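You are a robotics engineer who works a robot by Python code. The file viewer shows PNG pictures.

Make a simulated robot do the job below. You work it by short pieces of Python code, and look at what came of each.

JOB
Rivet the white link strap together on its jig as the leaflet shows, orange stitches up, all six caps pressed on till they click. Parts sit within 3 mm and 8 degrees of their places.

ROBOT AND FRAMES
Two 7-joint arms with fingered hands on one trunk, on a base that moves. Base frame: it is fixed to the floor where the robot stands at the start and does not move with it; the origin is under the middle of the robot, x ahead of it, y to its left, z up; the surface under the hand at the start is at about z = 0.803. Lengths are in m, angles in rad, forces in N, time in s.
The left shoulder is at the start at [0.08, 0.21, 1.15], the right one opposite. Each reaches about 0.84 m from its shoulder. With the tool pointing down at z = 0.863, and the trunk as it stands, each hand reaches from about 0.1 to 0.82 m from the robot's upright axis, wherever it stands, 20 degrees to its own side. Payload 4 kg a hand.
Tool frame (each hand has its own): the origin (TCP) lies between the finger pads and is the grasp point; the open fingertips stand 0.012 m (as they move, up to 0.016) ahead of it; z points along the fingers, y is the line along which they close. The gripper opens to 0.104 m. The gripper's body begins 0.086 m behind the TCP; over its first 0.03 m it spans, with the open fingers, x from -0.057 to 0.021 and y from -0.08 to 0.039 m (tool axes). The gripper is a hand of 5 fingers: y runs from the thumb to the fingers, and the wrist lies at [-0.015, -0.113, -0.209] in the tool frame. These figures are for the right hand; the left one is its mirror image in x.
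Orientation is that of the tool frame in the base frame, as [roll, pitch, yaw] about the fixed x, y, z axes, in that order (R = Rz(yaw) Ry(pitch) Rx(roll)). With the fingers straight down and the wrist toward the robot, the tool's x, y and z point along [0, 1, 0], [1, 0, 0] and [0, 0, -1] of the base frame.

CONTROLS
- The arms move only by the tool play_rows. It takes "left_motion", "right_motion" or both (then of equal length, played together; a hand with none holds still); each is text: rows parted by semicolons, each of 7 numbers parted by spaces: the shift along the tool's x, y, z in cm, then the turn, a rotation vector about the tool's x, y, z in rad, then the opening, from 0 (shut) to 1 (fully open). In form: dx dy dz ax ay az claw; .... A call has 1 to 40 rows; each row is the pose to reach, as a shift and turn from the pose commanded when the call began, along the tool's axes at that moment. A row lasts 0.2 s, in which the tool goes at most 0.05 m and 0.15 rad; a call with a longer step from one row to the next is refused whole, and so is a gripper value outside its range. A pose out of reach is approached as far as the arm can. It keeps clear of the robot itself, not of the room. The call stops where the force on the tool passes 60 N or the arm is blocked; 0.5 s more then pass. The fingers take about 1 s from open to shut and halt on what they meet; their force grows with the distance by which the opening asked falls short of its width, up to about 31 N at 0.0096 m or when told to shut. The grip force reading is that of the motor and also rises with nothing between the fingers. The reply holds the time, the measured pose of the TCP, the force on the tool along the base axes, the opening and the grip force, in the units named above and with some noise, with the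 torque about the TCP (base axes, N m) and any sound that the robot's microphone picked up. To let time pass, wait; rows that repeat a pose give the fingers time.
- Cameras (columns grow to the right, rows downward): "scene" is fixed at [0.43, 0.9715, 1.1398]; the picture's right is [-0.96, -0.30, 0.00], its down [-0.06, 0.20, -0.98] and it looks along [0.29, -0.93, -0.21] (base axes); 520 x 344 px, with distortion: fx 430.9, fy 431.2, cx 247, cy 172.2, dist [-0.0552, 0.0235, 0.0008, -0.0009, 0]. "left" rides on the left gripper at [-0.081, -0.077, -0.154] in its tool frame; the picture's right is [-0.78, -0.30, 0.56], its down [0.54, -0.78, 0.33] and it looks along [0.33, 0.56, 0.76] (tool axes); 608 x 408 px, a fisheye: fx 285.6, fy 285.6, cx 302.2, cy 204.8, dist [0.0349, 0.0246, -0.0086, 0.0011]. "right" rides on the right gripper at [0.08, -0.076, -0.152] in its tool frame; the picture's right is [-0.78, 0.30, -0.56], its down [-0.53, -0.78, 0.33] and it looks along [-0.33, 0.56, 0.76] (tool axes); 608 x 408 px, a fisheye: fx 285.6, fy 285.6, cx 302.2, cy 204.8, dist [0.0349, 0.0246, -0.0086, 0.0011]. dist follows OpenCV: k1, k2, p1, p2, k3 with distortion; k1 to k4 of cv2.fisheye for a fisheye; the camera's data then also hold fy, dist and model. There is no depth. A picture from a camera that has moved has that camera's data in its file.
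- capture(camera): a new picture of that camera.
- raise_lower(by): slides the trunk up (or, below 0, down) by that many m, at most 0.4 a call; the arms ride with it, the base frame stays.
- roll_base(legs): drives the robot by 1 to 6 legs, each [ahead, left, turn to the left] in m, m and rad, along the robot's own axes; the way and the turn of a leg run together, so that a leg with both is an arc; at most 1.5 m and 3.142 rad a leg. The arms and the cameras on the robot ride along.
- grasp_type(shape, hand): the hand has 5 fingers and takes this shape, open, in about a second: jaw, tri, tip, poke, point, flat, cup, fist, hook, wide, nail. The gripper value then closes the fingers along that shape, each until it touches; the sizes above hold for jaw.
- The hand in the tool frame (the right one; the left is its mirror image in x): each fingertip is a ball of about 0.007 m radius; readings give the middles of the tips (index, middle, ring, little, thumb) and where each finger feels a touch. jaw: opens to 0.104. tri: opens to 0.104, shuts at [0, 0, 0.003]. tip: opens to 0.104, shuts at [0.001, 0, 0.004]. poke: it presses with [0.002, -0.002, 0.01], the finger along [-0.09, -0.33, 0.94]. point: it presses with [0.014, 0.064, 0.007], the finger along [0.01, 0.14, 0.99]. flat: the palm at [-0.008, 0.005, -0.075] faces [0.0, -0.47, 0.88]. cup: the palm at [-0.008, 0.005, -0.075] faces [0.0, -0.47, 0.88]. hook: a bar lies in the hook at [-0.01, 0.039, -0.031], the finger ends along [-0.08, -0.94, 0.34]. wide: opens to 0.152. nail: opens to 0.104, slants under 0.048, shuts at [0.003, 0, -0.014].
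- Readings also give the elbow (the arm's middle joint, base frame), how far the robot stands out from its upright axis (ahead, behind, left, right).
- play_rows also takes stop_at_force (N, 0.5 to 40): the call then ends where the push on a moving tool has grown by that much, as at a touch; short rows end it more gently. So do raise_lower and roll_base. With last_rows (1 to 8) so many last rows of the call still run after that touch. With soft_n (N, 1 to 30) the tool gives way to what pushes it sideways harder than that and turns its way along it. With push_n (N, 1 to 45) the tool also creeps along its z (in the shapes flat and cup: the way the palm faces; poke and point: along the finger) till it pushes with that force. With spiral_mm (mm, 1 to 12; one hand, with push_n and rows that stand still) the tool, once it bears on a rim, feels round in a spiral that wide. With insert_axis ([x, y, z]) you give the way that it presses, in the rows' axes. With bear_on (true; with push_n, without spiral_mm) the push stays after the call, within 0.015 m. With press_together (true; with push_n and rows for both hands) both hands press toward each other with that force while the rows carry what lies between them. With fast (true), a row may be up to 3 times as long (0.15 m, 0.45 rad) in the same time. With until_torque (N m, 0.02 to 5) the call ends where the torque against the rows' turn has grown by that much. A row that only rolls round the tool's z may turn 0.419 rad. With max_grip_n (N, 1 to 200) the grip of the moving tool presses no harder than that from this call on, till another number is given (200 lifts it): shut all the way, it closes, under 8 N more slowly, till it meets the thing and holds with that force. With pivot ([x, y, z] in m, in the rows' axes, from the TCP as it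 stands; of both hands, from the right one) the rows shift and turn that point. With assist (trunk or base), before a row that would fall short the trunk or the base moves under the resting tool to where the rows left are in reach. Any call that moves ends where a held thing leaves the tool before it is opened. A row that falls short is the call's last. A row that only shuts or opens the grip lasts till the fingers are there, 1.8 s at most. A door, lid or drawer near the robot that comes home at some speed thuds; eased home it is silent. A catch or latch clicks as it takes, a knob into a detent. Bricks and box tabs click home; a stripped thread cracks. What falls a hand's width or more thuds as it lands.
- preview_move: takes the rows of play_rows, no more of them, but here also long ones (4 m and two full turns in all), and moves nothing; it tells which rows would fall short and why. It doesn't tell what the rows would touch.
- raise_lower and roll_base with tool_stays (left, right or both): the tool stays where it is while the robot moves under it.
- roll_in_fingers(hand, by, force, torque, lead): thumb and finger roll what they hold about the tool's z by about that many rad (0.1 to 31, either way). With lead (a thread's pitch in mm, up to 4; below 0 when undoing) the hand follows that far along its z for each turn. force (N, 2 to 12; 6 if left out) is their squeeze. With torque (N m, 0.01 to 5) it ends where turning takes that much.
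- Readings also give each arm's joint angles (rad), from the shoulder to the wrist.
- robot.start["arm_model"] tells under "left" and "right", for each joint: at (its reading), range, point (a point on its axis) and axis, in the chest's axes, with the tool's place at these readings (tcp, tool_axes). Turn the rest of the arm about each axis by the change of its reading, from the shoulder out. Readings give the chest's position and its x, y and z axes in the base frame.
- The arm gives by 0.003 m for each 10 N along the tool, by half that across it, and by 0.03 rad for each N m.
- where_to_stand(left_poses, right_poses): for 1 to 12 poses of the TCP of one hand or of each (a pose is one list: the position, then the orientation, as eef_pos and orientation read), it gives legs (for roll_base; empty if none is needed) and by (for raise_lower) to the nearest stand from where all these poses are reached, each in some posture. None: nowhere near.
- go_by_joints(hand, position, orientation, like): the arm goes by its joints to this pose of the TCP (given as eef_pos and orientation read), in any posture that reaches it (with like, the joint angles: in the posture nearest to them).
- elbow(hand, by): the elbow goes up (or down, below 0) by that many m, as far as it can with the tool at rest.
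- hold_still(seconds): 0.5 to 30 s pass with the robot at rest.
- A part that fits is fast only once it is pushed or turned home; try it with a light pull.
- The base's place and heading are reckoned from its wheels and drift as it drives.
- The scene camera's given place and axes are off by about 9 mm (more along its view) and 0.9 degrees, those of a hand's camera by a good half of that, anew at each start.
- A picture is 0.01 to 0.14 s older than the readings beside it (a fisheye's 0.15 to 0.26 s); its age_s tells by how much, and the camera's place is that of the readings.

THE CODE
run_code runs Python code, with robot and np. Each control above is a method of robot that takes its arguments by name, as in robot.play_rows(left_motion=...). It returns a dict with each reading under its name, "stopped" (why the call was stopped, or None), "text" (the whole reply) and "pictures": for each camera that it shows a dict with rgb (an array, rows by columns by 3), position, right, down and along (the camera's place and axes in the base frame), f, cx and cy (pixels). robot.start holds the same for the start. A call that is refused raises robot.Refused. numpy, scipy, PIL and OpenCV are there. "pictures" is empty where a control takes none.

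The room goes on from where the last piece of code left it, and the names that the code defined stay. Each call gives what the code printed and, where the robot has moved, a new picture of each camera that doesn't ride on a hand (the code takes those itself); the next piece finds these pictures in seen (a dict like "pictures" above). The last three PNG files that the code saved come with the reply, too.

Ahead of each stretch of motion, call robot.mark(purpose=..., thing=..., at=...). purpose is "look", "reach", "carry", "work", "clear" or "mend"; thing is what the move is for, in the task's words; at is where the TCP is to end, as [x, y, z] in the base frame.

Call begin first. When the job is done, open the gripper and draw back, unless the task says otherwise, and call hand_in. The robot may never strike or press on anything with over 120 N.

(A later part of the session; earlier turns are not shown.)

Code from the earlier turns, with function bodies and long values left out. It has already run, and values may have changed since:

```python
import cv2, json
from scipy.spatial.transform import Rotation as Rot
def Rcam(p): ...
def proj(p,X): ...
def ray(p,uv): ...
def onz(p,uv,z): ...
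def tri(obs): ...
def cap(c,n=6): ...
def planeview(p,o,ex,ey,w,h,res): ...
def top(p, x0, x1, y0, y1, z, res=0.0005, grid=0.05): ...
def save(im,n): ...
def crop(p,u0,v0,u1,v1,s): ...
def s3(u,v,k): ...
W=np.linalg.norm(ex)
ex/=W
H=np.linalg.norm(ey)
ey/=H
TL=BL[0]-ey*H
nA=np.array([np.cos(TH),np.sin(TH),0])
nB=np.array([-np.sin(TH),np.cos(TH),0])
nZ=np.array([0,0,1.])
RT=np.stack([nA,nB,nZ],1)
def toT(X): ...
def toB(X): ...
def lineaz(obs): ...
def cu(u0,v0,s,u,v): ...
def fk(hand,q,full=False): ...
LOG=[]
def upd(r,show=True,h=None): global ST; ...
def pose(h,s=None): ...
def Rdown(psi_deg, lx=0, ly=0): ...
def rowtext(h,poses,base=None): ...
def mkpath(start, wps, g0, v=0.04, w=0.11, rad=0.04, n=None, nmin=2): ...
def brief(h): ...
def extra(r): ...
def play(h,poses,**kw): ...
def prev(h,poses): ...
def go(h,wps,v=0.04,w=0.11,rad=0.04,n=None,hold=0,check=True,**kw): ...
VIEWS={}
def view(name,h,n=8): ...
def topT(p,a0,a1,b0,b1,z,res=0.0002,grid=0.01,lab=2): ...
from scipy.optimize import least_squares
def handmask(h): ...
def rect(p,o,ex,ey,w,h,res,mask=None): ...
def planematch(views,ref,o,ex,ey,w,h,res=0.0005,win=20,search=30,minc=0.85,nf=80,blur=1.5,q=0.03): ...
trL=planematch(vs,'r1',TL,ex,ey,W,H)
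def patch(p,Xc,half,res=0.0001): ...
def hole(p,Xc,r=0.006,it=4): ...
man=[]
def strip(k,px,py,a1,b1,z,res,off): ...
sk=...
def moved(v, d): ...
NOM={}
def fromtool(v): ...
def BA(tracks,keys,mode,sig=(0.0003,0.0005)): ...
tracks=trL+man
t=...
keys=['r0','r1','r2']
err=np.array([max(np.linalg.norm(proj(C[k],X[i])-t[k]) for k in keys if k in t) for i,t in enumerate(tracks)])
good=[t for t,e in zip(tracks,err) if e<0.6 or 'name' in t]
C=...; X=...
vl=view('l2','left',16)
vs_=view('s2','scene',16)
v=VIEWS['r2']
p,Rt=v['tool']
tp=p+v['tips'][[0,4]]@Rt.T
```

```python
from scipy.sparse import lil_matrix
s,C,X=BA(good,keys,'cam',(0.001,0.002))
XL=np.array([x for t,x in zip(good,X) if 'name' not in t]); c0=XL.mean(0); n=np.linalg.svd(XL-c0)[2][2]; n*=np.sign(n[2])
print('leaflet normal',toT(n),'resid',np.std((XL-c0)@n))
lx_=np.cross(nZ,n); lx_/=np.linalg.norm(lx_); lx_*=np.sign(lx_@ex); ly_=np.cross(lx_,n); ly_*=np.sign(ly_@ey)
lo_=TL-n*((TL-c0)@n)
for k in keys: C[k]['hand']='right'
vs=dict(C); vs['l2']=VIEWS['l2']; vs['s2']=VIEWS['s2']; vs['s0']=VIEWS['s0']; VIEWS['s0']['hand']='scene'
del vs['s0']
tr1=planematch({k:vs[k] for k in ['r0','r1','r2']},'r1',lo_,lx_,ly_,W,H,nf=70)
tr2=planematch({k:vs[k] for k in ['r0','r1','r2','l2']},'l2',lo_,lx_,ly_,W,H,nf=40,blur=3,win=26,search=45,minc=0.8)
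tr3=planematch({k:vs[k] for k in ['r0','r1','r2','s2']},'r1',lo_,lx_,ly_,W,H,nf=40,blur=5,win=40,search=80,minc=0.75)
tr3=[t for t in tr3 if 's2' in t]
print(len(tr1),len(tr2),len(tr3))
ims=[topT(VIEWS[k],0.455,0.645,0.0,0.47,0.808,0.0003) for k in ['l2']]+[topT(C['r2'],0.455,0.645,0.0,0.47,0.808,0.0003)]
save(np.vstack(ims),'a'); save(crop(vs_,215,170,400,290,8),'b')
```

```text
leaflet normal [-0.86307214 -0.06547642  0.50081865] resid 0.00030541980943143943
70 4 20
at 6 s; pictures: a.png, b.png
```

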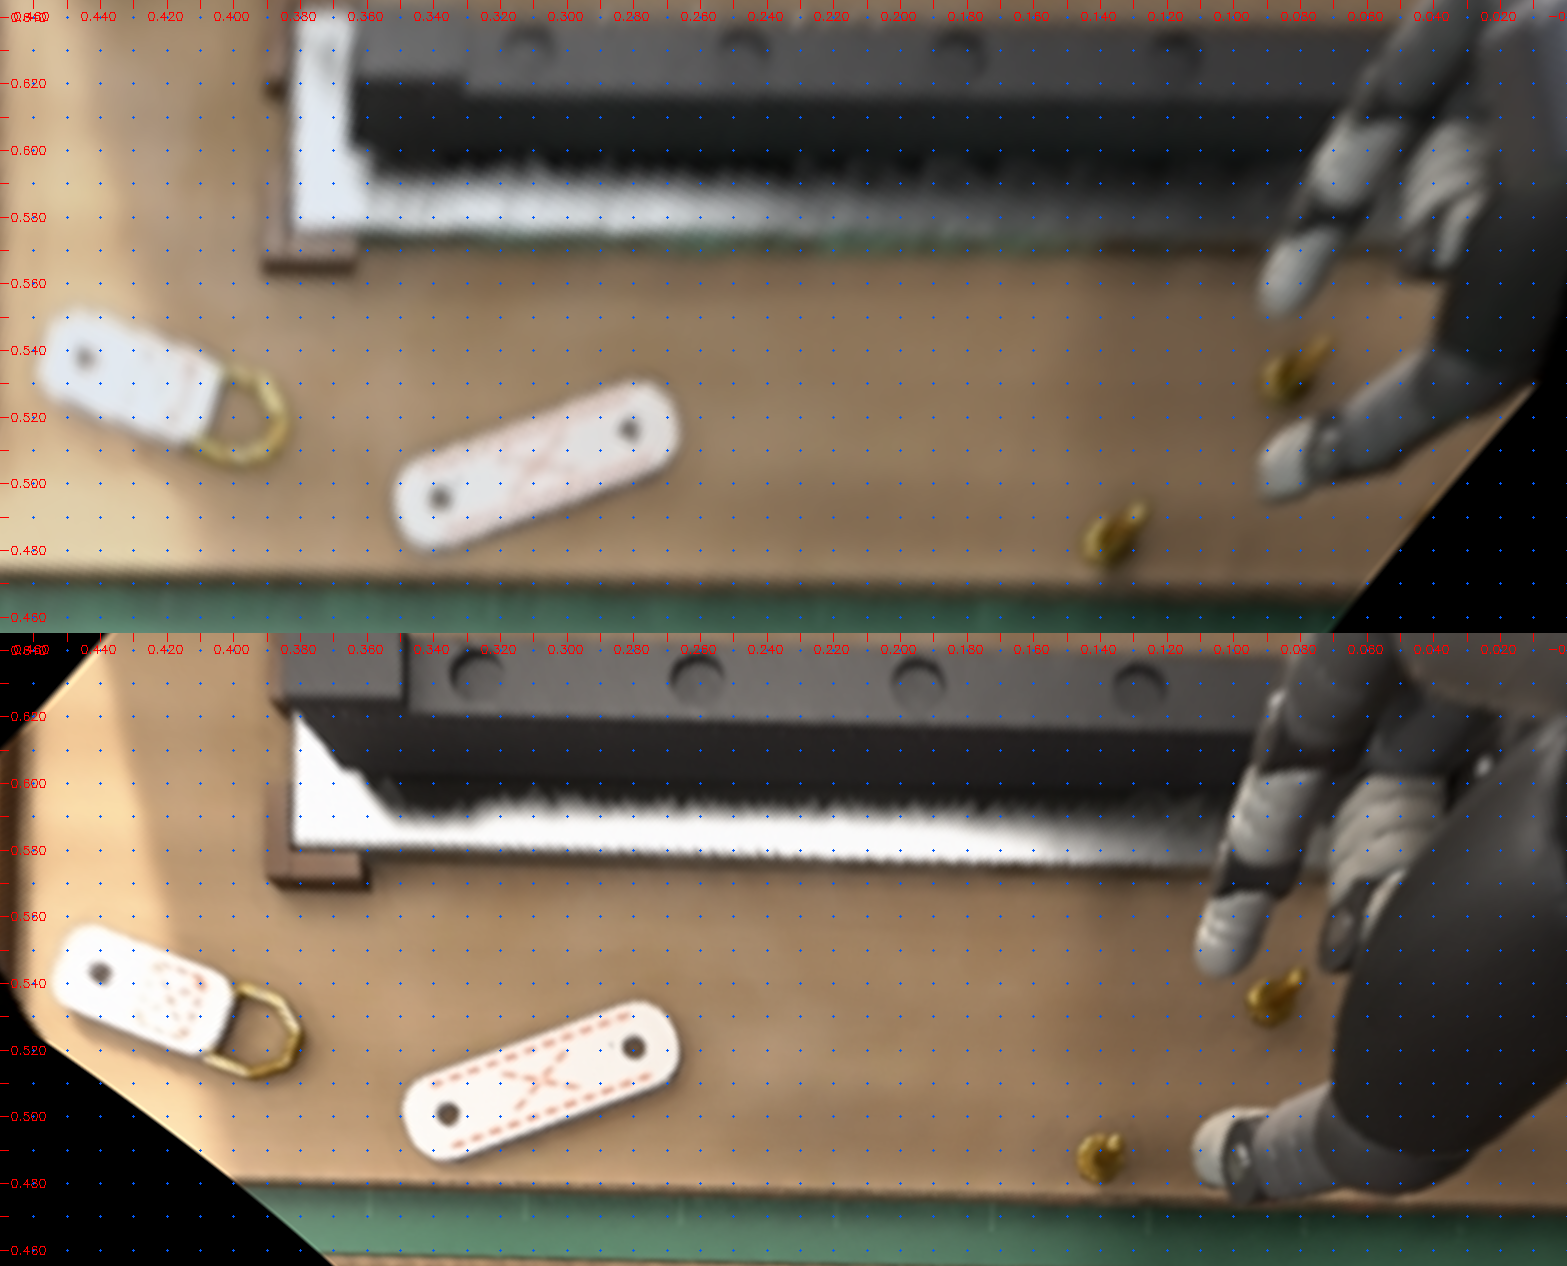

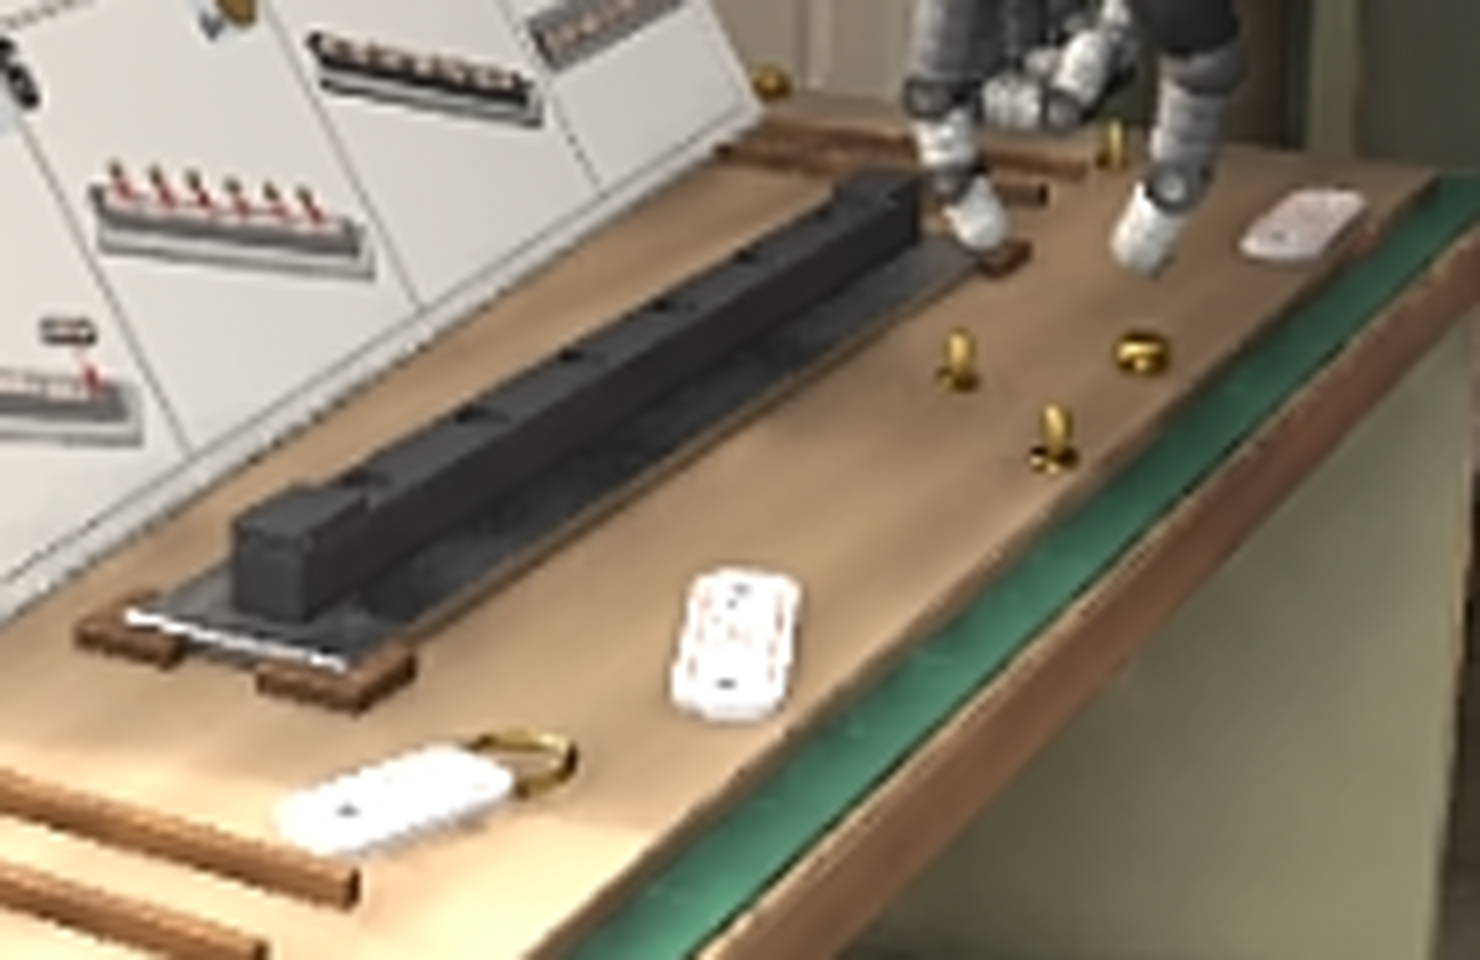

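```python
NM={t['name']:t for t in man}
def addn(n,k,uv,sg,X0=None):
    t=NM.setdefault(n,{'name':n,'X0':X0}); t[k]=np.array(uv); t.setdefault('sig',{})[k]=sg
for n,t in NM.items():
    t['sig']={k:(0.1 if n[0]=='L' else 0.3) for k in keys if k in t}
l2=VIEWS['l2']
for n,gr,gl,sp in [('LFh1',(0.501,0.336),(0.496,0.338),(727,683)),('LFh2',(0.521,0.28),(0.516,0.281),(740,590)),('T1h',(0.543,0.44),(0.538,0.445),(347,810))]:
    X_,uv,d=hole(C['r2'],toB([*gr,0.808])); addn(n,'r2',uv,0.1,X_)
    X_,uv,d=hole(l2,toB([*gl,0.808]),0.007); addn(n,'l2',uv,0.15)
    addn(n,'s2',cu(215,170,8,*sp),0.4)
def rl(px,py): return proj(l2,toB([0.645-py*.0003,0.47-px*.0003,0.808]))
addn('P2','l2',rl(1109,540),0.3); addn('P1','l2',rl(1284,380),0.3)
addn('P2','s2',cu(310,140,12,440,1048),0.4); addn('P1','s2',cu(310,140,12,297,928),0.4)
for i,pp in enumerate([(530,45),(742,48),(957,52),(1175,57)]): addn('s%d'%(i+1),'l2',rl(*pp),0.4)
for i,pp in enumerate([(368,479),(484,415),(582,357),(672,305),(757,258)]): addn('s%d'%(i+1),'s2',cu(215,170,8,*pp),0.7)
for n,a,b,c,X0 in [('P2t',(247,577),(795,680),(443,978),toB([.488,.139,.82])),('P1t',(685,460),(860,452),(300,868),toB([.536,.087,.82])),('idx',(598,328),(780,412),(335,700),tp[0]),('thb',(455,705),(915,572),(570,732),tp[1])]:
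    addn(n,'r2',cu(220,180,7,*a),0.5,X0); addn(n,'l2',cu(470,0,8,*b),0.5); addn(n,'s2',cu(310,140,12,*c),0.4)
for t in tr1: t['sig']={k:0.08 for k in t}
for t in tr2: t['sig']={k:0.12 for k in t}
for t in tr3: t['sig']={k:(0.4 if k=='s2' else 0.15) for k in t}
def BA2(tracks,keys,extra_res=None,x0=None,mounts=None):
    base={k:VIEWS[k] for k in keys}; hands=['right','left','scene']; n0=18+6*len(keys)
    def cams(x): return {k:moved(moved(base[k],x[6*hands.index(base[k]['hand']):][:6]),x[18+6*i:24+6*i]) for i,k in enumerate(keys)}
    idx={k:[i for i,t in enumerate(tracks) if k in t] for k in keys}; ob={k:np.array([tracks[i][k] for i in idx[k]]) for k in keys}; sg={k:np.array([tracks[i]['sig'][k] for i in idx[k]])[:,None] for k in keys}
    nm={t['name']:i for i,t in enumerate(tracks) if 'name' in t}
    def f(x):
        C=cams(x); X=x[n0:].reshape(-1,3); r=[((proj(C[k],X[idx[k]])-ob[k])/sg[k]).ravel() for k in keys]
        r.append(x[:18]/np.array(([.004]*3+[.006]*3)*2+[.009]*3+[.012]*3)); r.append((x[18:n0].reshape(-1,6)/np.array([.0008]*3+[.0015]*3)).ravel())
        if extra_res: r.append(extra_res({n:X[i] for n,i in nm.items()},X,C))
        return np.concatenate(r)
    if x0 is None: x0=np.r_[np.zeros(n0),np.array([t['X0'] for t in tracks]).ravel()]
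    s=least_squares(f,x0,loss='soft_l1',f_scale=2,x_scale=0.001,max_nfev=60)
    X=s.x[n0:].reshape(-1,3)
    return s,cams(s.x),X,{n:X[i] for n,i in nm.items()}
tracks=tr1+tr2+tr3+list(NM.values()); nl=len(tr1+tr2+tr3)
def ext(N,X,C):
    r=[]; XL=X[:nl]; c=XL.mean(0); n=np.linalg.svd(XL-c,full_matrices=False)[2][2]; n=n*np.sign(n[2]); r+=list((XL-c)@n/0.0002)
    sk=np.array([N['s%d'%i] for i in range(1,7)]); r+=list(np.diff(sk,2,axis=0).ravel()/0.0001); r.append((sk[0,2]-sk[5,2])/0.0002)
    z=np.array([N[k][2] for k in ['LFh1','LFh2','LRh1','LRh2','T1h']]); r+=list((z-z.mean())/0.0003)
    r.append((N['P1'][2]-N['P2'][2])/0.0002); r+=list((N['P1t']-N['P1']-N['P2t']+N['P2'])/0.0003); r+=list((N['P1t']-N['P1'])[:2]/0.0002)
    r+=list(((N['idx']+N['thb'])/2-tp.mean(0))/0.0007)
    return np.array(r)
keys=['r0','r1','r2','l2','s2']
s,C,X,N=BA2(tracks,keys,ext)
print(s.cost,s.x[:18].reshape(3,6).round(4),s.x[18:48].reshape(5,6).round(4))
for n in N: print(n,toT(N[n]).round(4),{k:(proj(C[k],N[n])-NM[n][k]).round(1).tolist() for k in keys if k in NM[n]})
print(toT(tp))
```

```text
1809.151186218168 [[ 0.003   0.0015 -0.0148  0.0001  0.0003 -0.0107]
 [ 0.0019 -0.0031 -0.0064 -0.0001 -0.0071  0.0002]
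 [-0.0187 -0.0022  0.0165 -0.0033  0.0126  0.0065]] [[-0.0002  0.0002 -0.0003 -0.0005  0.0005  0.0008]
 [ 0.0004 -0.0008 -0.0002  0.0008 -0.0009  0.0001]
 [-0.      0.0007  0.0002 -0.0004  0.0004 -0.0015]
 [ 0.0001 -0.0001 -0.0002 -0.     -0.0004  0.    ]
 [-0.0001 -0.      0.0001 -0.0001  0.0002  0.0001]]
s1 [0.6016 0.3159 0.8426] {'r0': [0.3, -0.1], 'r1': [-0.1, -0.1], 'r2': [0.0, -0.3], 'l2': [0.3, 0.6], 's2': [0.7, 0.2]}
s2 [0.6008 0.2563 0.8426] {'r0': [0.3, -0.2], 'r1': [-0.3, 0.1], 'r2': [0.2, -0.1], 'l2': [0.6, 0.4], 's2': [-0.1, -0.0]}
s3 [0.5999 0.1967 0.8426] {'r0': [0.2, -0.1], 'r1': [-0.2, 0.3], 'r2': [0.3, -0.1], 'l2': [0.4, 0.3], 's2': [-0.1, -0.2]}
s4 [0.5989 0.1371 0.8427] {'r0': [0.1, -0.2], 'r1': [-0.1, 0.4], 'r2': [0.1, -0.2], 'l2': [-0.2, 0.2], 's2': [-0.3, -0.3]}
s5 [0.598  0.0774 0.8427] {'r0': [0.3, 0.0], 'r1': [-0.2, 0.2], 's2': [-0.9, -0.5]}
s6 [0.5971 0.0178 0.8427] {'r0': [0.3, 0.3], 'r1': [-0.4, -0.1]}
LFh2 [0.5134 0.2804 0.818 ] {'r0': [0.0, 0.0], 'r1': [0.1, 0.0], 'r2': [-0.1, -0.0], 'l2': [0.0, -0.1], 's2': [1.4, 0.1]}
LRh1 [ 0.4844 -0.1114  0.8175] {'r0': [-0.0, -0.0], 'r1': [0.1, 0.0]}
LRh2 [ 0.4848 -0.1712  0.8177] {'r0': [0.0, 0.0], 'r1': [-0.0, -0.0]}
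P2 [0.4809 0.1385 0.8162] {'r0': [-0.0, -0.3], 'r1': [0.2, 0.2], 'r2': [0.0, -0.1], 'l2': [-0.1, 0.3], 's2': [-0.1, -0.6]}
P1 [0.5287 0.0864 0.8163] {'r0': [-0.2, 0.2], 'r1': [0.0, 0.3], 'r2': [0.0, -0.1], 'l2': [-0.0, 0.1], 's2': [-0.8, -0.2]}
LFh1 [0.4932 0.3367 0.8177] {'r2': [0.0, -0.0], 'l2': [-0.0, 0.0], 's2': [1.6, 0.4]}
T1h [0.5355 0.4421 0.8176] {'r2': [-0.0, -0.0], 'l2': [0.0, -0.1], 's2': [2.2, 1.1]}
P2t [0.481  0.1385 0.8289] {'r2': [-0.1, 0.5], 'l2': [-0.0, 0.0], 's2': [-0.1, -0.1]}
P1t [0.5287 0.0864 0.8289] {'r2': [-0.1, 0.0], 'l2': [-0.4, -0.1], 's2': [-0.9, -0.2]}
idx [0.5077 0.1303 0.8772] {'r2': [-0.3, 0.3], 'l2': [0.2, -0.5], 's2': [-0.5, -0.3]}
thb [0.4626 0.1304 0.8766] {'r2': [-0.3, 0.2], 'l2': [0.7, -0.9], 's2': [-0.5, 0.0]}
[[0.50800879 0.13018508 0.87626479]
 [0.4622121  0.1299425  0.87823832]]
at 6 s; pictures: none, as the robot has not moved
```

```python
def errs(tracks,C,X): return np.array([max(np.linalg.norm(proj(C[k],X[i])-t[k])/t['sig'][k] for k in C if k in t) for i,t in enumerate(tracks)])
e=errs(tracks,C,X); print(e.round(1))
XL=X[:nl]; ok=e[:nl]<4; c0=XL[ok].mean(0); n=np.linalg.svd(XL[ok]-c0)[2][2]; print(((XL-c0)@n*1000).round(1))
```

```text
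[6.000e-01 4.000e-01 4.000e-01 6.000e-01 8.000e-01 5.000e-01 3.000e-01
 9.000e-01 5.000e-01 8.000e-01 5.000e-01 1.000e-01 3.000e-01 1.000e+00
 6.000e-01 1.000e-01 2.000e-01 7.000e-01 2.000e-01 2.000e-01 5.000e-01
 2.000e-01 9.000e-01 7.000e-01 3.000e-01 3.000e-01 1.100e+00 3.000e-01
 7.000e-01 4.000e-01 6.000e-01 2.000e-01 3.000e-01 1.100e+00 6.000e-01
 7.000e-01 8.000e-01 6.000e-01 6.000e-01 7.000e-01 2.000e-01 6.000e-01
 3.000e-01 5.000e-01 1.000e+00 5.000e-01 2.000e-01 2.000e-01 2.000e-01
 3.000e-01 2.000e-01 7.000e-01 1.500e+00 4.000e-01 5.000e-01 5.000e-01
 1.700e+00 7.000e-01 1.000e+00 1.300e+00 7.000e-01 2.000e+00 1.700e+00
 9.000e-01 1.000e+00 4.000e-01 3.000e-01 1.200e+00 6.000e-01 1.400e+00
 8.000e-01 3.000e-01 8.000e-01 1.300e+00 4.100e+00 4.100e+00 3.400e+00
 4.200e+00 2.065e+02 2.076e+02 3.600e+00 1.100e+00 1.540e+01 1.140e+01
 1.500e+00 1.540e+01 1.060e+01 1.480e+01 1.350e+01 4.100e+00 4.500e+00
 9.760e+01 1.960e+01 3.500e+00 1.800e+00 1.800e+00 1.300e+00 1.400e+00
 1.500e+00 1.400e+00 3.600e+00 5.000e-01 1.000e-01 1.500e+00 2.100e+00
 4.100e+00 6.200e+00 1.000e+00 2.200e+00 1.300e+00 2.200e+00]
[-0.  -0.  -0.   0.  -0.1 -0.   0.   0.  -0.   0.1 -0.  -0.  -0.   0.1
  0.   0.   0.  -0.  -0.   0.   0.  -0.  -0.  -0.   0.   0.  -0.1  0.
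 -0.  -0.   0.  -0.   0.   0.  -0.1 -0.   0.1  0.   0.1 -0.   0.   0.1
  0.  -0.  -0.1 -0.   0.   0.   0.  -0.  -0.  -0.1 -0.1  0.1 -0.   0.
  0.   0.   0.1 -0.1  0.  -0.1 -0.1 -0.1  0.  -0.  -0.1 -0.1  0.  -0.
  0.  -0.  -0.   0.   0.  -0.   0.   0.   0.5 -0.5  0.   0.  -0.   0.
  0.  -0.  -0.  -0.  -0.   0.  -0.   0.4 -0.1  0.1]
at 6 s; pictures: none, as the robot has not moved
```

```python
def leafplane(XL):
    c0=XL.mean(0); n=np.linalg.svd(XL-c0)[2][2]; n*=np.sign(n[2])
    lx_=np.cross(nZ,n); lx_/=np.linalg.norm(lx_); lx_*=np.sign(lx_@ex); ly_=np.cross(lx_,n); ly_*=np.sign(ly_@ey)
    return TL-n*((TL-c0)@n),lx_,ly_,n
for t,x in zip(tracks,X): t['X0']=x
tracks=tr1+tr2+list(NM.values()); nl=len(tr1+tr2)
s,C,X,N=BA2(tracks,keys,ext); print(s.cost)
lo_,lx_,ly_,ln_=leafplane(X[:nl])
tr2=planematch({k:C[k] for k in ['r0','r1','r2','l2']},'l2',lo_,lx_,ly_,W,H,nf=40,blur=3,win=18,search=12,minc=0.8)
tr3=planematch({k:C[k] for k in ['r0','r1','r2','s2']},'r1',lo_,lx_,ly_,W,H,nf=40,blur=5,win=40,search=25,minc=0.8)
tr3=[t for t in tr3 if 's2' in t]
for t in tr2: t['sig']={k:0.12 for k in t}
for t in tr3: t['sig']={k:(0.4 if k=='s2' else 0.15) for k in t}
tracks=tr1+tr2+tr3+list(NM.values()); nl=len(tr1+tr2+tr3); print(len(tr2),len(tr3))
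s,C,X,N=BA2(tracks,keys,ext); e=errs(tracks,C,X); print(s.cost,e[70:].round(1))
print(s.x[:18].reshape(3,6).round(4),s.x[18:48].reshape(5,6).round(4))
for n in N: print(n,toT(N[n]).round(4),{k:(proj(C[k],N[n])-NM[n][k]).round(1).tolist() for k in keys if k in NM[n]})
lo_,lx_,ly_,ln_=leafplane(X[:nl]); print(toT(ln_))
```

```text
69.98111482913092
11 35
88.44839344543487 [0.4 0.6 0.8 0.2 0.7 0.7 1.  2.5 0.6 1.9 1.3 0.1 0.2 0.1 0.3 0.4 0.2 0.3
 0.1 0.2 0.1 0.2 0.4 0.3 0.3 0.2 0.3 0.3 0.3 0.2 0.5 0.2 0.2 0.4 0.2 0.1
 0.4 0.5 0.2 0.3 0.3 0.7 0.3 1.  0.7 1.  1.9 1.7 1.1 1.3 1.  1.5 1.2 0.5
 0.2 1.1 0.8 0.5 1.1 0.9 0.9 1.2 2.3]
[[ 0.0027  0.0015 -0.014  -0.0022  0.0013 -0.0088]
 [ 0.0034 -0.0056 -0.007  -0.002  -0.0101  0.0036]
 [-0.0013 -0.0013  0.0078 -0.0022 -0.0072  0.0047]] [[-0.0003  0.0004 -0.0007 -0.0008  0.0003  0.0008]
 [ 0.0004 -0.0008 -0.0001  0.0009 -0.0009  0.0001]
 [ 0.      0.0004  0.0005 -0.0002  0.0007 -0.0014]
 [ 0.0001 -0.0002 -0.0002 -0.0001 -0.0005  0.0002]
 [-0.     -0.      0.0001 -0.     -0.0001  0.0001]]
s1 [0.6025 0.3152 0.8416] {'r0': [0.2, -0.1], 'r1': [-0.1, -0.1], 'r2': [0.0, -0.3], 'l2': [0.3, 0.7], 's2': [0.2, 0.0]}
s2 [0.6015 0.2556 0.8416] {'r0': [0.3, -0.1], 'r1': [-0.3, 0.1], 'r2': [0.2, -0.1], 'l2': [0.5, 0.4], 's2': [-0.2, -0.0]}
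s3 [0.6004 0.1961 0.8416] {'r0': [0.2, -0.1], 'r1': [-0.2, 0.3], 'r2': [0.2, -0.1], 'l2': [0.4, 0.2], 's2': [0.3, -0.0]}
s4 [0.5994 0.1364 0.8417] {'r0': [0.1, -0.2], 'r1': [-0.1, 0.4], 'r2': [0.1, -0.2], 'l2': [-0.2, 0.1], 's2': [0.5, -0.1]}
s5 [0.5983 0.0768 0.8417] {'r0': [0.3, 0.0], 'r1': [-0.2, 0.1], 's2': [0.3, -0.1]}
s6 [0.5972 0.0172 0.8417] {'r0': [0.3, 0.3], 'r1': [-0.4, -0.2]}
LFh2 [0.5142 0.2799 0.8172] {'r0': [-0.0, 0.0], 'r1': [0.1, 0.0], 'r2': [-0.1, -0.0], 'l2': [-0.0, -0.0], 's2': [0.5, -0.0]}
LRh1 [ 0.484  -0.1117  0.8167] {'r0': [-0.0, -0.0], 'r1': [0.0, 0.0]}
LRh2 [ 0.4842 -0.1715  0.817 ] {'r0': [0.0, 0.0], 'r1': [-0.0, 0.0]}
P2 [0.4813 0.1382 0.8154] {'r0': [0.0, -0.3], 'r1': [0.1, 0.1], 'r2': [0.0, -0.1], 'l2': [-0.1, 0.3], 's2': [0.1, -0.3]}
P1 [0.529  0.086  0.8154] {'r0': [-0.2, 0.1], 'r1': [-0.0, 0.2], 'r2': [0.0, -0.1], 'l2': [0.1, -0.1], 's2': [-0.1, 0.2]}
LFh1 [0.4941 0.3361 0.8171] {'r2': [0.0, 0.0], 'l2': [-0.1, 0.1], 's2': [-0.1, -0.1]}
T1h [0.5367 0.4413 0.8167] {'r2': [-0.0, -0.0], 'l2': [0.2, -0.0], 's2': [-0.1, 0.2]}
P2t [0.4814 0.1383 0.8283] {'r2': [0.0, 0.4], 'l2': [-0.0, -0.1], 's2': [0.0, 0.1]}
P1t [0.529  0.086  0.8283] {'r2': [0.0, -0.1], 'l2': [-0.3, -0.3], 's2': [-0.1, 0.1]}
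idx [0.5078 0.1302 0.877 ] {'r2': [-0.2, 0.2], 'l2': [0.1, -0.6], 's2': [-0.1, -0.0]}
thb [0.4626 0.1307 0.8769] {'r2': [-0.3, 0.2], 'l2': [0.6, -1.0], 's2': [-0.3, 0.1]}
[-0.86242064 -0.06442301  0.50207601]
at 6 s; pictures: none, as the robot has not moved
```

```python
MAPV={k:C[k] for k in ['r0','r1','r2','l2']}; SCN=C['s2']; N0=dict(N)
LRES=0.0005; LO=lo_-0.02*lx_-0.02*ly_; LW,LH=W+0.04,H+0.04
def mosaic(views):
    acc=0;ws=0
    i,j=np.meshgrid(np.arange(int(LW/LRES)),np.arange(int(LH/LRES))); Xg=LO+i[...,None]*LRES*lx_+j[...,None]*LRES*ly_
    for k,v in views.items():
        im,m=rect(v,LO,lx_,ly_,LW,LH,LRES,v.get('mask'))
        d=Xg-v['position']; dist=np.linalg.norm(d,axis=2); cs=np.abs(d@ln_)/dist
        w=(np.sqrt(cs)/dist*(0.7 if v['hand']=='left' else 1))**8*np.clip(cv2.distanceTransform(m,cv2.DIST_L2,3)/30,0,1)
        mm=(m>0).astype(np.float32); bg=cv2.GaussianBlur(im*mm,(0,0),60)/(cv2.GaussianBlur(mm,(0,0),60)+1e-6)
        acc=acc+w*im/(bg+1e-3); ws=ws+w
    return (acc/(ws+1e-12)).astype(np.float32),(ws>0).astype(np.uint8)*255
MOS,MOSM=mosaic(MAPV); save(np.clip(MOS*180,0,255).astype(np.uint8),'a')
def leaffeat():
    m=cv2.erode(MOSM,np.ones((47,47),np.uint8),borderValue=0); m[:70]=0;m[-66:]=0;m[:,:66]=0;m[:,-66:]=0
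    return cv2.goodFeaturesToTrack(cv2.GaussianBlur(MOS,(0,0),2),160,0.01,20,mask=m,blockSize=21)[:,0].astype(int)
LF_=leaffeat()
def subpk(c):
    j,i=np.unravel_index(c.argmax(),c.shape)
    if i in(0,c.shape[1]-1) or j in(0,c.shape[0]-1): return None
    cc=c[j-1:j+2,i-1:i+2]; gx=(cc[1,2]-cc[1,0])/2; gy=(cc[2,1]-cc[0,1])/2
    Hs=np.array([[cc[1,2]-2*cc[1,1]+cc[1,0],(cc[2,2]-cc[2,0]-cc[0,2]+cc[0,0])/4],[0,cc[2,1]-2*cc[1,1]+cc[0,1]]]); Hs[1,0]=Hs[0,1]
    ev=np.linalg.eigvalsh(-Hs)
    if ev[0]<0.04*ev[1] or ev[0]<=0: return None
    d=-np.linalg.solve(Hs,[gx,gy]); return i+d[0],j+d[1],c[j,i]
def leafobs(v,search,win=22,blur=2,minc=0.85):
    if (v['position']-LO)@ln_<0.03: return np.zeros((0,3)),np.zeros((0,2))
    b,mb=rect(v,LO,lx_,ly_,LW,LH,LRES,v.get('mask')); b=cv2.GaussianBlur(b,(0,0),blur); a=cv2.GaussianBlur(MOS,(0,0),blur); Xs=[];U=[]
    for x,y in LF_:
        if mb[y,x]==0 or min(x,y)<win: continue
        T=a[y-win:y+win+1,x-win:x+win+1]; x0,y0=max(0,x-win-search),max(0,y-win-search); W_=b[y0:y+win+search+1,x0:x+win+search+1]
        r=subpk(np.nan_to_num(cv2.matchTemplate(W_,T,cv2.TM_CCOEFF_NORMED)))
        if r is None or r[2]<minc: continue
        xx,yy=x0+r[0]+win,y0+r[1]+win
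        if mb[int(yy)-win:int(yy)+win+1,int(xx)-win:int(xx)+win+1].min()==0: continue
        Xs.append(LO+x*LRES*lx_+y*LRES*ly_); U.append(proj(v,LO+xx*LRES*lx_+yy*LRES*ly_))
    return np.array(Xs).reshape(-1,3),np.array(U).reshape(-1,2)
def pnp(v,Xs,U,sg=0.1,prior=(0.002,0.003),fs=1.5):
    sg=np.broadcast_to(np.reshape(sg,(-1,1)),(len(Xs),1))
    f=lambda d: np.r_[((proj(moved(v,d),Xs)-U)/sg).ravel(),d/np.array([prior[0]]*3+[prior[1]]*3)]
    s=least_squares(f,np.zeros(6),loss='soft_l1',f_scale=fs,x_scale=0.001); s=least_squares(f,s.x,loss='cauchy',f_scale=2*fs,x_scale=0.001)
    q=moved(v,s.x); return q,np.linalg.norm(proj(q,Xs)-U,axis=1),np.linalg.inv(s.jac.T@s.jac)
HE={}
Rm_=Rot.from_matrix([Rcam(C[k])@VIEWS[k]['tool'][1] for k in ['r0','r1','r2']]).mean().as_matrix()
Rt=Rcam(C['r2']).T@Rm_; v=VIEWS['r2']; tcp=(N['idx']+N['thb'])/2-Rt@v['tips'][[0,4]].mean(0)
HE['right']=(Rt.T@(C['r2']['position']-tcp),Rm_)
p,Rt=VIEWS['l2']['tool']; HE['left']=(Rt.T@(C['l2']['position']-p),Rcam(C['l2'])@Rt)
print(HE)
MB=[np.eye(3),np.zeros(3)]   # map = MB[0] @ base + MB[1]
def guess(v):
    q=dict(v); p,Rt=v['tool']; p=MB[0]@p+MB[1]; Rt=MB[0]@Rt; t,Rc=HE[v['hand']]; q['position']=p+Rt@t; q['right'],q['down'],q['along']=Rc@Rt.T; return q
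def tcp_of(q):
    t,Rc=HE[q['hand']]; Rt=Rcam(q).T@Rc; return q['position']-Rt@t,Rt
def locate(v,coarse=False,extra=None,verbose=True):
    q0=guess(v); q=q0; cov=None
    for search,win,blur,pr in ([(60,40,4,(0.02,0.03))] if coarse else [])+[(16,22,2,(0.002,0.003)),(6,22,2,(0.002,0.003))]:
        Xs,U=leafobs(q,search,win,blur); sg=np.full(len(Xs),0.1 if win<30 else 0.4)
        if extra:
            Xe,Ue,se=extra(q); Xs=np.vstack([Xs,Xe]); U=np.vstack([U,Ue]); sg=np.r_[sg,se]
        if len(Xs)<4: print('few features',len(Xs)); continue
        q,e,cov=pnp(q if coarse else q0,Xs,U,sg,(0.02,0.03) if coarse and win>30 else pr)
    q['tcp']=tcp_of(q); pg,Rg=tcp_of(q0); q['off']=q['tcp'][0]-pg
    if verbose and cov is not None:
        tc=Rcam(q)@(q['tcp'][0]-q['position']); J=np.c_[np.eye(3),-np.array([[0,-tc[2],tc[1]],[tc[2],0,-tc[0]],[-tc[1],tc[0],0]])]
        print('loc n=%d med %.2f px; tcp T'%(len(e),np.median(e)),toT(q['tcp'][0]).round(4),'vs reading mm',(toT(q['off'])*1000).round(1),'rot mrad',(toT(Rot.from_matrix(q['tcp'][1]@Rg.T).as_rotvec())*1000).round(1),'sd mm %.2f'%(1000*np.sqrt(np.trace(J@cov@J.T))))
    return q
for k in ['r0','r0b','r1','r2','l0','l2']: q=locate(VIEWS[k])
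```

```text
{'right': (array([ 0.08202893, -0.08455982, -0.16383802]), array([[-0.7708828 ,  0.30184074, -0.56092057],
       [-0.54076983, -0.7754751 ,  0.32589316],
       [-0.3366121 ,  0.55455435,  0.76102678]])), 'left': (array([-0.08803269, -0.07717648, -0.15849949]), array([[-0.76965304, -0.29422354,  0.56668117],
       [ 0.538524  , -0.77582772,  0.32864711],
       [ 0.34288834,  0.55807815,  0.7555205 ]]))}
loc n=87 med 0.04 px; tcp T [ 0.5404 -0.1989  1.0939] vs reading mm [ 2.2  0.3 -0.6] rot mrad [0.9 0.6 1. ] sd mm 0.33
loc n=84 med 0.07 px; tcp T [ 0.5402 -0.1989  1.0932] vs reading mm [ 1.9  0.3 -0.8] rot mrad [0.6 0.9 0.6] sd mm 0.37
loc n=72 med 0.03 px; tcp T [ 0.5131 -0.008   0.9748] vs reading mm [2.  0.2 1.6] rot mrad [-1.  -0.3  0. ] sd mm 0.26
loc n=70 med 0.04 px; tcp T [0.4856 0.1307 0.8805] vs reading mm [ 0.   0.3 -0.4] rot mrad [-0.   0.3 -0.9] sd mm 0.21
loc n=20 med 0.08 px; tcp T [0.2652 0.5068 1.0834] vs reading mm [ 0.  -1.4  0.1] rot mrad [-1.1  0.2 -1. ] sd mm 1.48
loc n=20 med 0.06 px; tcp T [0.2653 0.5074 1.0838] vs reading mm [0.2 0.2 0.1] rot mrad [ 0.5  0.2 -0.7] sd mm 1.48
at 6 s; pictures: a.png
```

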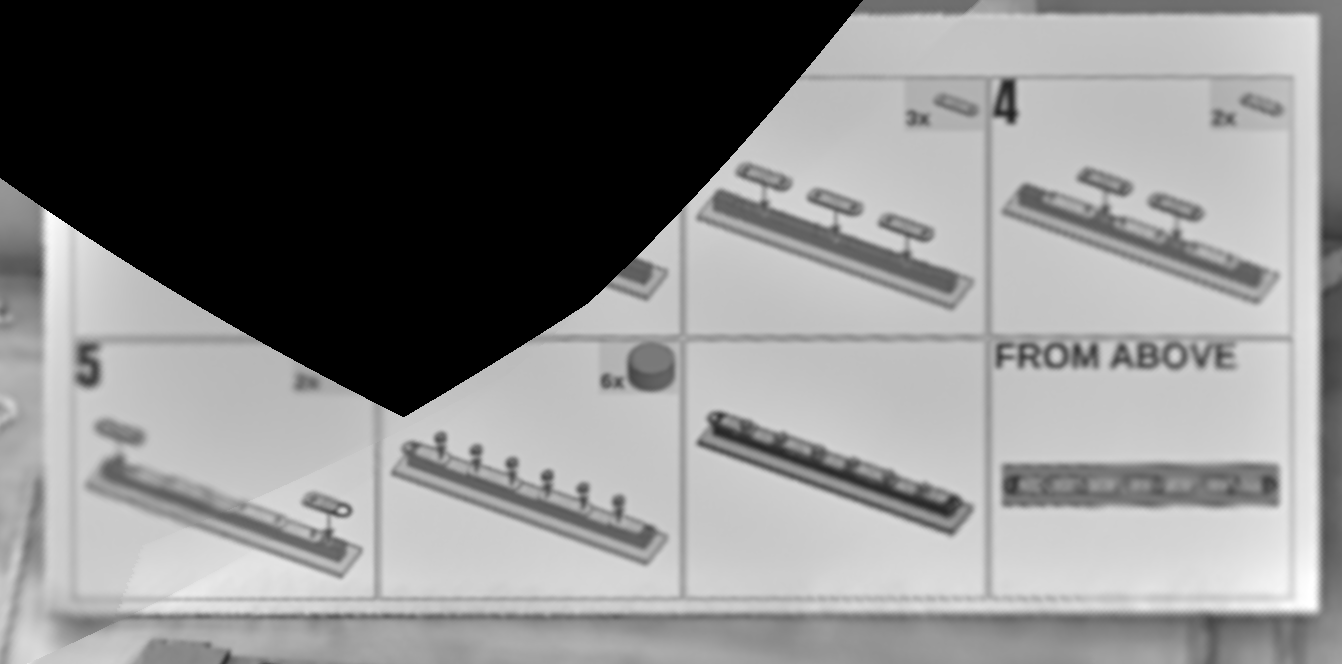

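```python
ZB=0.813; ZJ=0.8416
OFF={'left':np.zeros(3),'right':np.zeros(3)}   # seen - read, map frame
def m2b(h,Xm): return MB[0].T@(np.array(Xm)-OFF[h]-MB[1])
def Rb(Rm): return MB[0].T@Rm
def goT(h,wps,**kw):
    # waypoints in table coordinates of the map
    return go(h,[(m2b(h,toB(p)),None if Rm is None else Rb(Rm),g) for p,Rm,g in wps],**kw)
def look(name,h,n=8,**kw):
    v=view(name,h,n); q=locate(v,**kw); OFF[h]=q['off'].copy(); LV[name]=q; return q
LV={}
def markT(purpose,thing,pT,h='right'): robot.mark(purpose=purpose,thing=thing,at=[float(x) for x in m2b(h,toB(pT)).round(4)])
def tipsT(q):
    p,Rt=q['tcp']; return toT(p+q['tips'][[0,4]]@Rt.T)
def near(q,XT,half=45,s=8,marks=()):
    u=proj(q,toB(XT)); u0,v0=int(u[0])-half,int(u[1])-half; u0=max(u0,0);v0=max(v0,0); im=crop(q,u0,v0,u0+2*half,v0+2*half,s).copy()
    for m in marks:
        pts=np.atleast_2d(m); uu=(proj(q,pts@RT.T)-[u0,v0]+.5)*s-.5
        for x in uu: cv2.circle(im,(int(round(x[0])),int(round(x[1]))),2 if len(pts)<5 else 1,(0,255,255),-1)
    print('crop origin',u0,v0,'scale',s); return im
def circ(c,r,n=40): t=np.linspace(0,2*np.pi,n,endpoint=False); return np.array(c)+r*np.c_[np.cos(t),np.sin(t),0*t]
q=locate(VIEWS['r2']); OFF['right']=q['off']
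P2=toT(N0['P2']); markT('reach','first post',[P2[0],P2[1],0.8283])
goT('right',[([P2[0],P2[1],0.848],Rdown(0),0.2),([P2[0],P2[1],0.8288],None,0.17)],v=0.015,rad=0.015)
q=look('r3','right'); print(tipsT(q),q['tips'][[0,4]])
save(near(q,[P2[0],P2[1],0.82],marks=[circ([P2[0],P2[1],0.816],0.0068),[P2[0],P2[1],0.829],tipsT(q)]),'a')
sv=view('s3','scene'); save(crop(sv,310,170,400,250,12),'b')
```

```text
loc n=70 med 0.04 px; tcp T [0.4856 0.1307 0.8805] vs reading mm [ 0.   0.3 -0.4] rot mrad [-0.   0.3 -0.9] sd mm 0.21
  > right joints allow a turn about the tool's z of: [2.094, -3.491]
right T [0.4802 0.1395 0.8268] F [0.1, 1.0, 0.4] gap 0.0185 grip 0.0 q [0.136, 1.121, -1.52, 1.539, 0.468, -1.628, 1.593] t 7.7 chest z 1.1498
loc n=74 med 0.06 px; tcp T [0.4807 0.1374 0.8285] vs reading mm [ 0.5 -2.1  1.7] rot mrad [ 0.3  1.3 -0.2] sd mm 0.22
[[0.49568622 0.13769108 0.82451633]
 [0.46398432 0.13719721 0.82501225]] [[ 0.0003  0.015   0.004 ]
 [-0.0002 -0.0167  0.0034]]
crop origin 245 206 scale 8
at 8 s; pictures: scene, a.png, b.png
```

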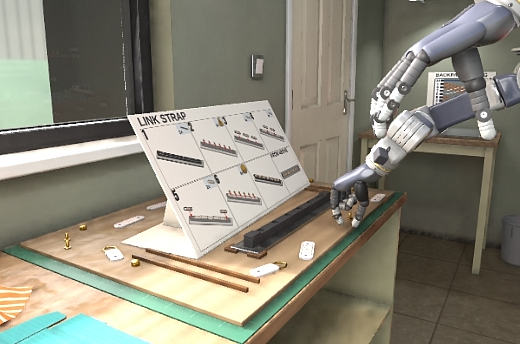

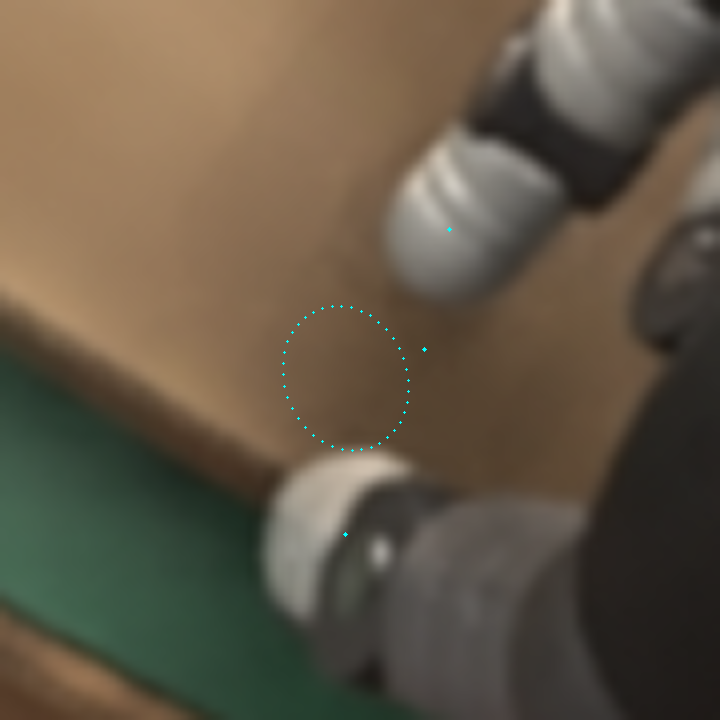

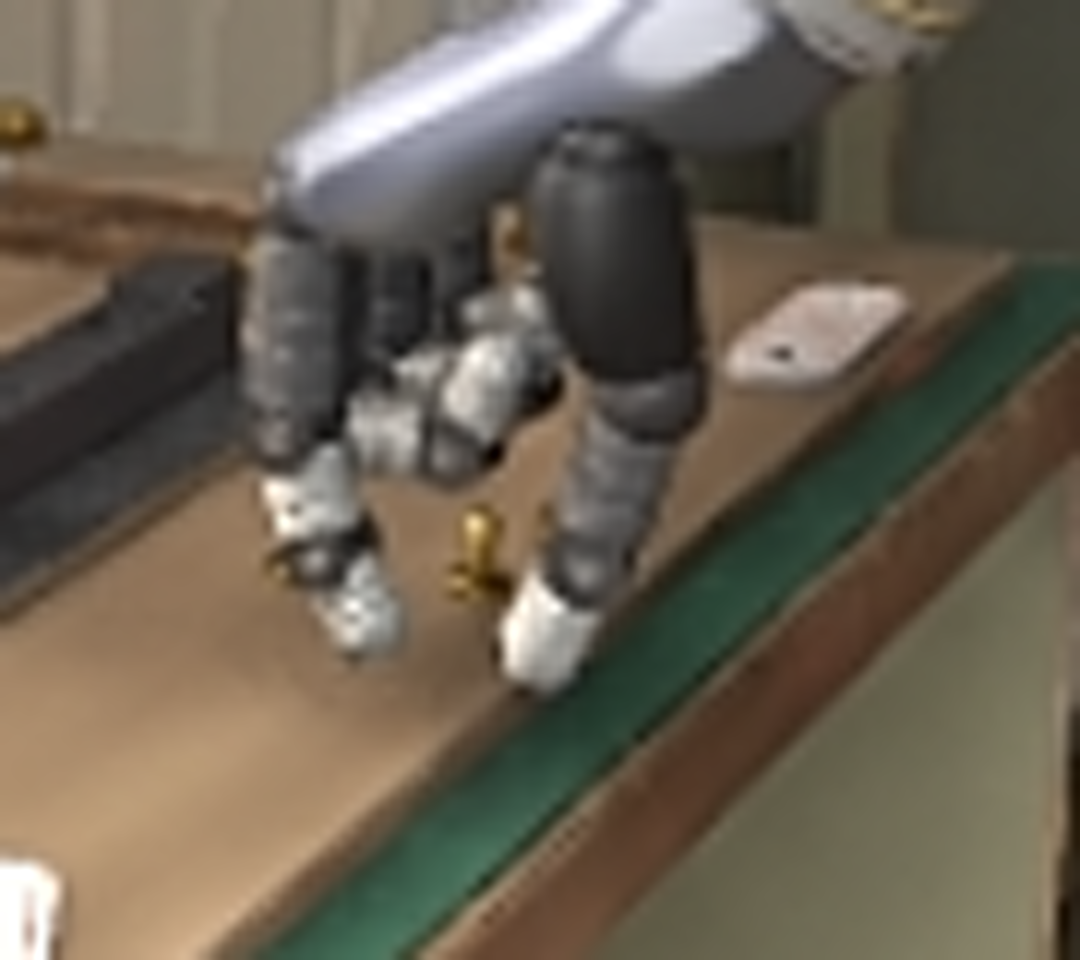

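```python
print(LOG[-1]['text'])
save(crop(q,0,0,608,408,2),'a'); ql=look('l3','left'); save(crop(ql,470,0,608,140,8),'b')
s3_=dict(SCN); s3_['rgb']=sv['rgb']; s3_['rgbf']=sv['rgbf']
print(toT(onz(s3_,cu(310,170,12,480,583),0.8154)),toT(onz(s3_,cu(310,170,12,480,518),0.8283)))
```

```text
time_s: 7.7
left_eef_pos: [0.3784, 0.4295, 1.0835]
left_orientation: [-3.139, 0.003, 1.573]
left_wrist_force: [-0.4, 0.7, 0.0]
left_wrist_torque: [-0.02, 0.01, 0.01]
left_finger_gap: 0.1037
left_gripper_force: 0.0
left_shape: jaw
left_fingertips: [[-0.007, 0.0574, 0.0034], [0.0109, 0.0594, 0.0035], [0.0278, 0.0602, 0.0004], [0.0435, 0.0573, -0.0191], [-0.0005, -0.0597, 0.0024]]
left_joint angles: [1.58, 1.37, -0.777, 1.845, 1.459, -1.745, 0.127]
left_elbow: [0.064, 0.5019, 1.0773]
right_eef_pos: [0.4996, 0.0209, 0.8268]
right_orientation: [3.137, 0.002, 1.33]
right_wrist_force: [0.1, 1.0, 0.4]
right_wrist_torque: [-0.03, 0.02, 0.02]
right_finger_gap: 0.0185
right_gripper_force: 0.0
right_shape: tip
right_fingertips: [[0.0003, 0.015, 0.004], [-0.0086, -0.0037, -0.047], [-0.0253, -0.0066, -0.0553], [-0.0371, -0.0084, -0.0616], [-0.0002, -0.0167, 0.0034]]
right_joint angles: [0.136, 1.121, -1.52, 1.539, 0.468, -1.628, 1.593]
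right_elbow: [0.3465, -0.2672, 1.0187]
right joints allow a turn about the tool's z of: [2.094, -3.491]
trunk travel left (down, up): [-0.525, 0.315]
robot x, y, heading: [0.0009, -0.0001, 0.004]
stands out: [0.543, 0.27, 0.56, 0.321]
chest position: [0.0022, 0.0018, 1.1498]
chest axes: [[1.0, 0.0, -0.0022], [0.0, 1.0, -0.0014], [0.0022, 0.0014, 1.0]]
loc n=20 med 0.07 px; tcp T [0.2653 0.5074 1.0838] vs reading mm [0.3 0.  0.3] rot mrad [ 0.4  0.  -0.8] sd mm 1.47
[0.49435185 0.07546633 0.8154    ] [0.49550541 0.07382304 0.8283    ]
at 8 s; pictures: a.png, b.png
```

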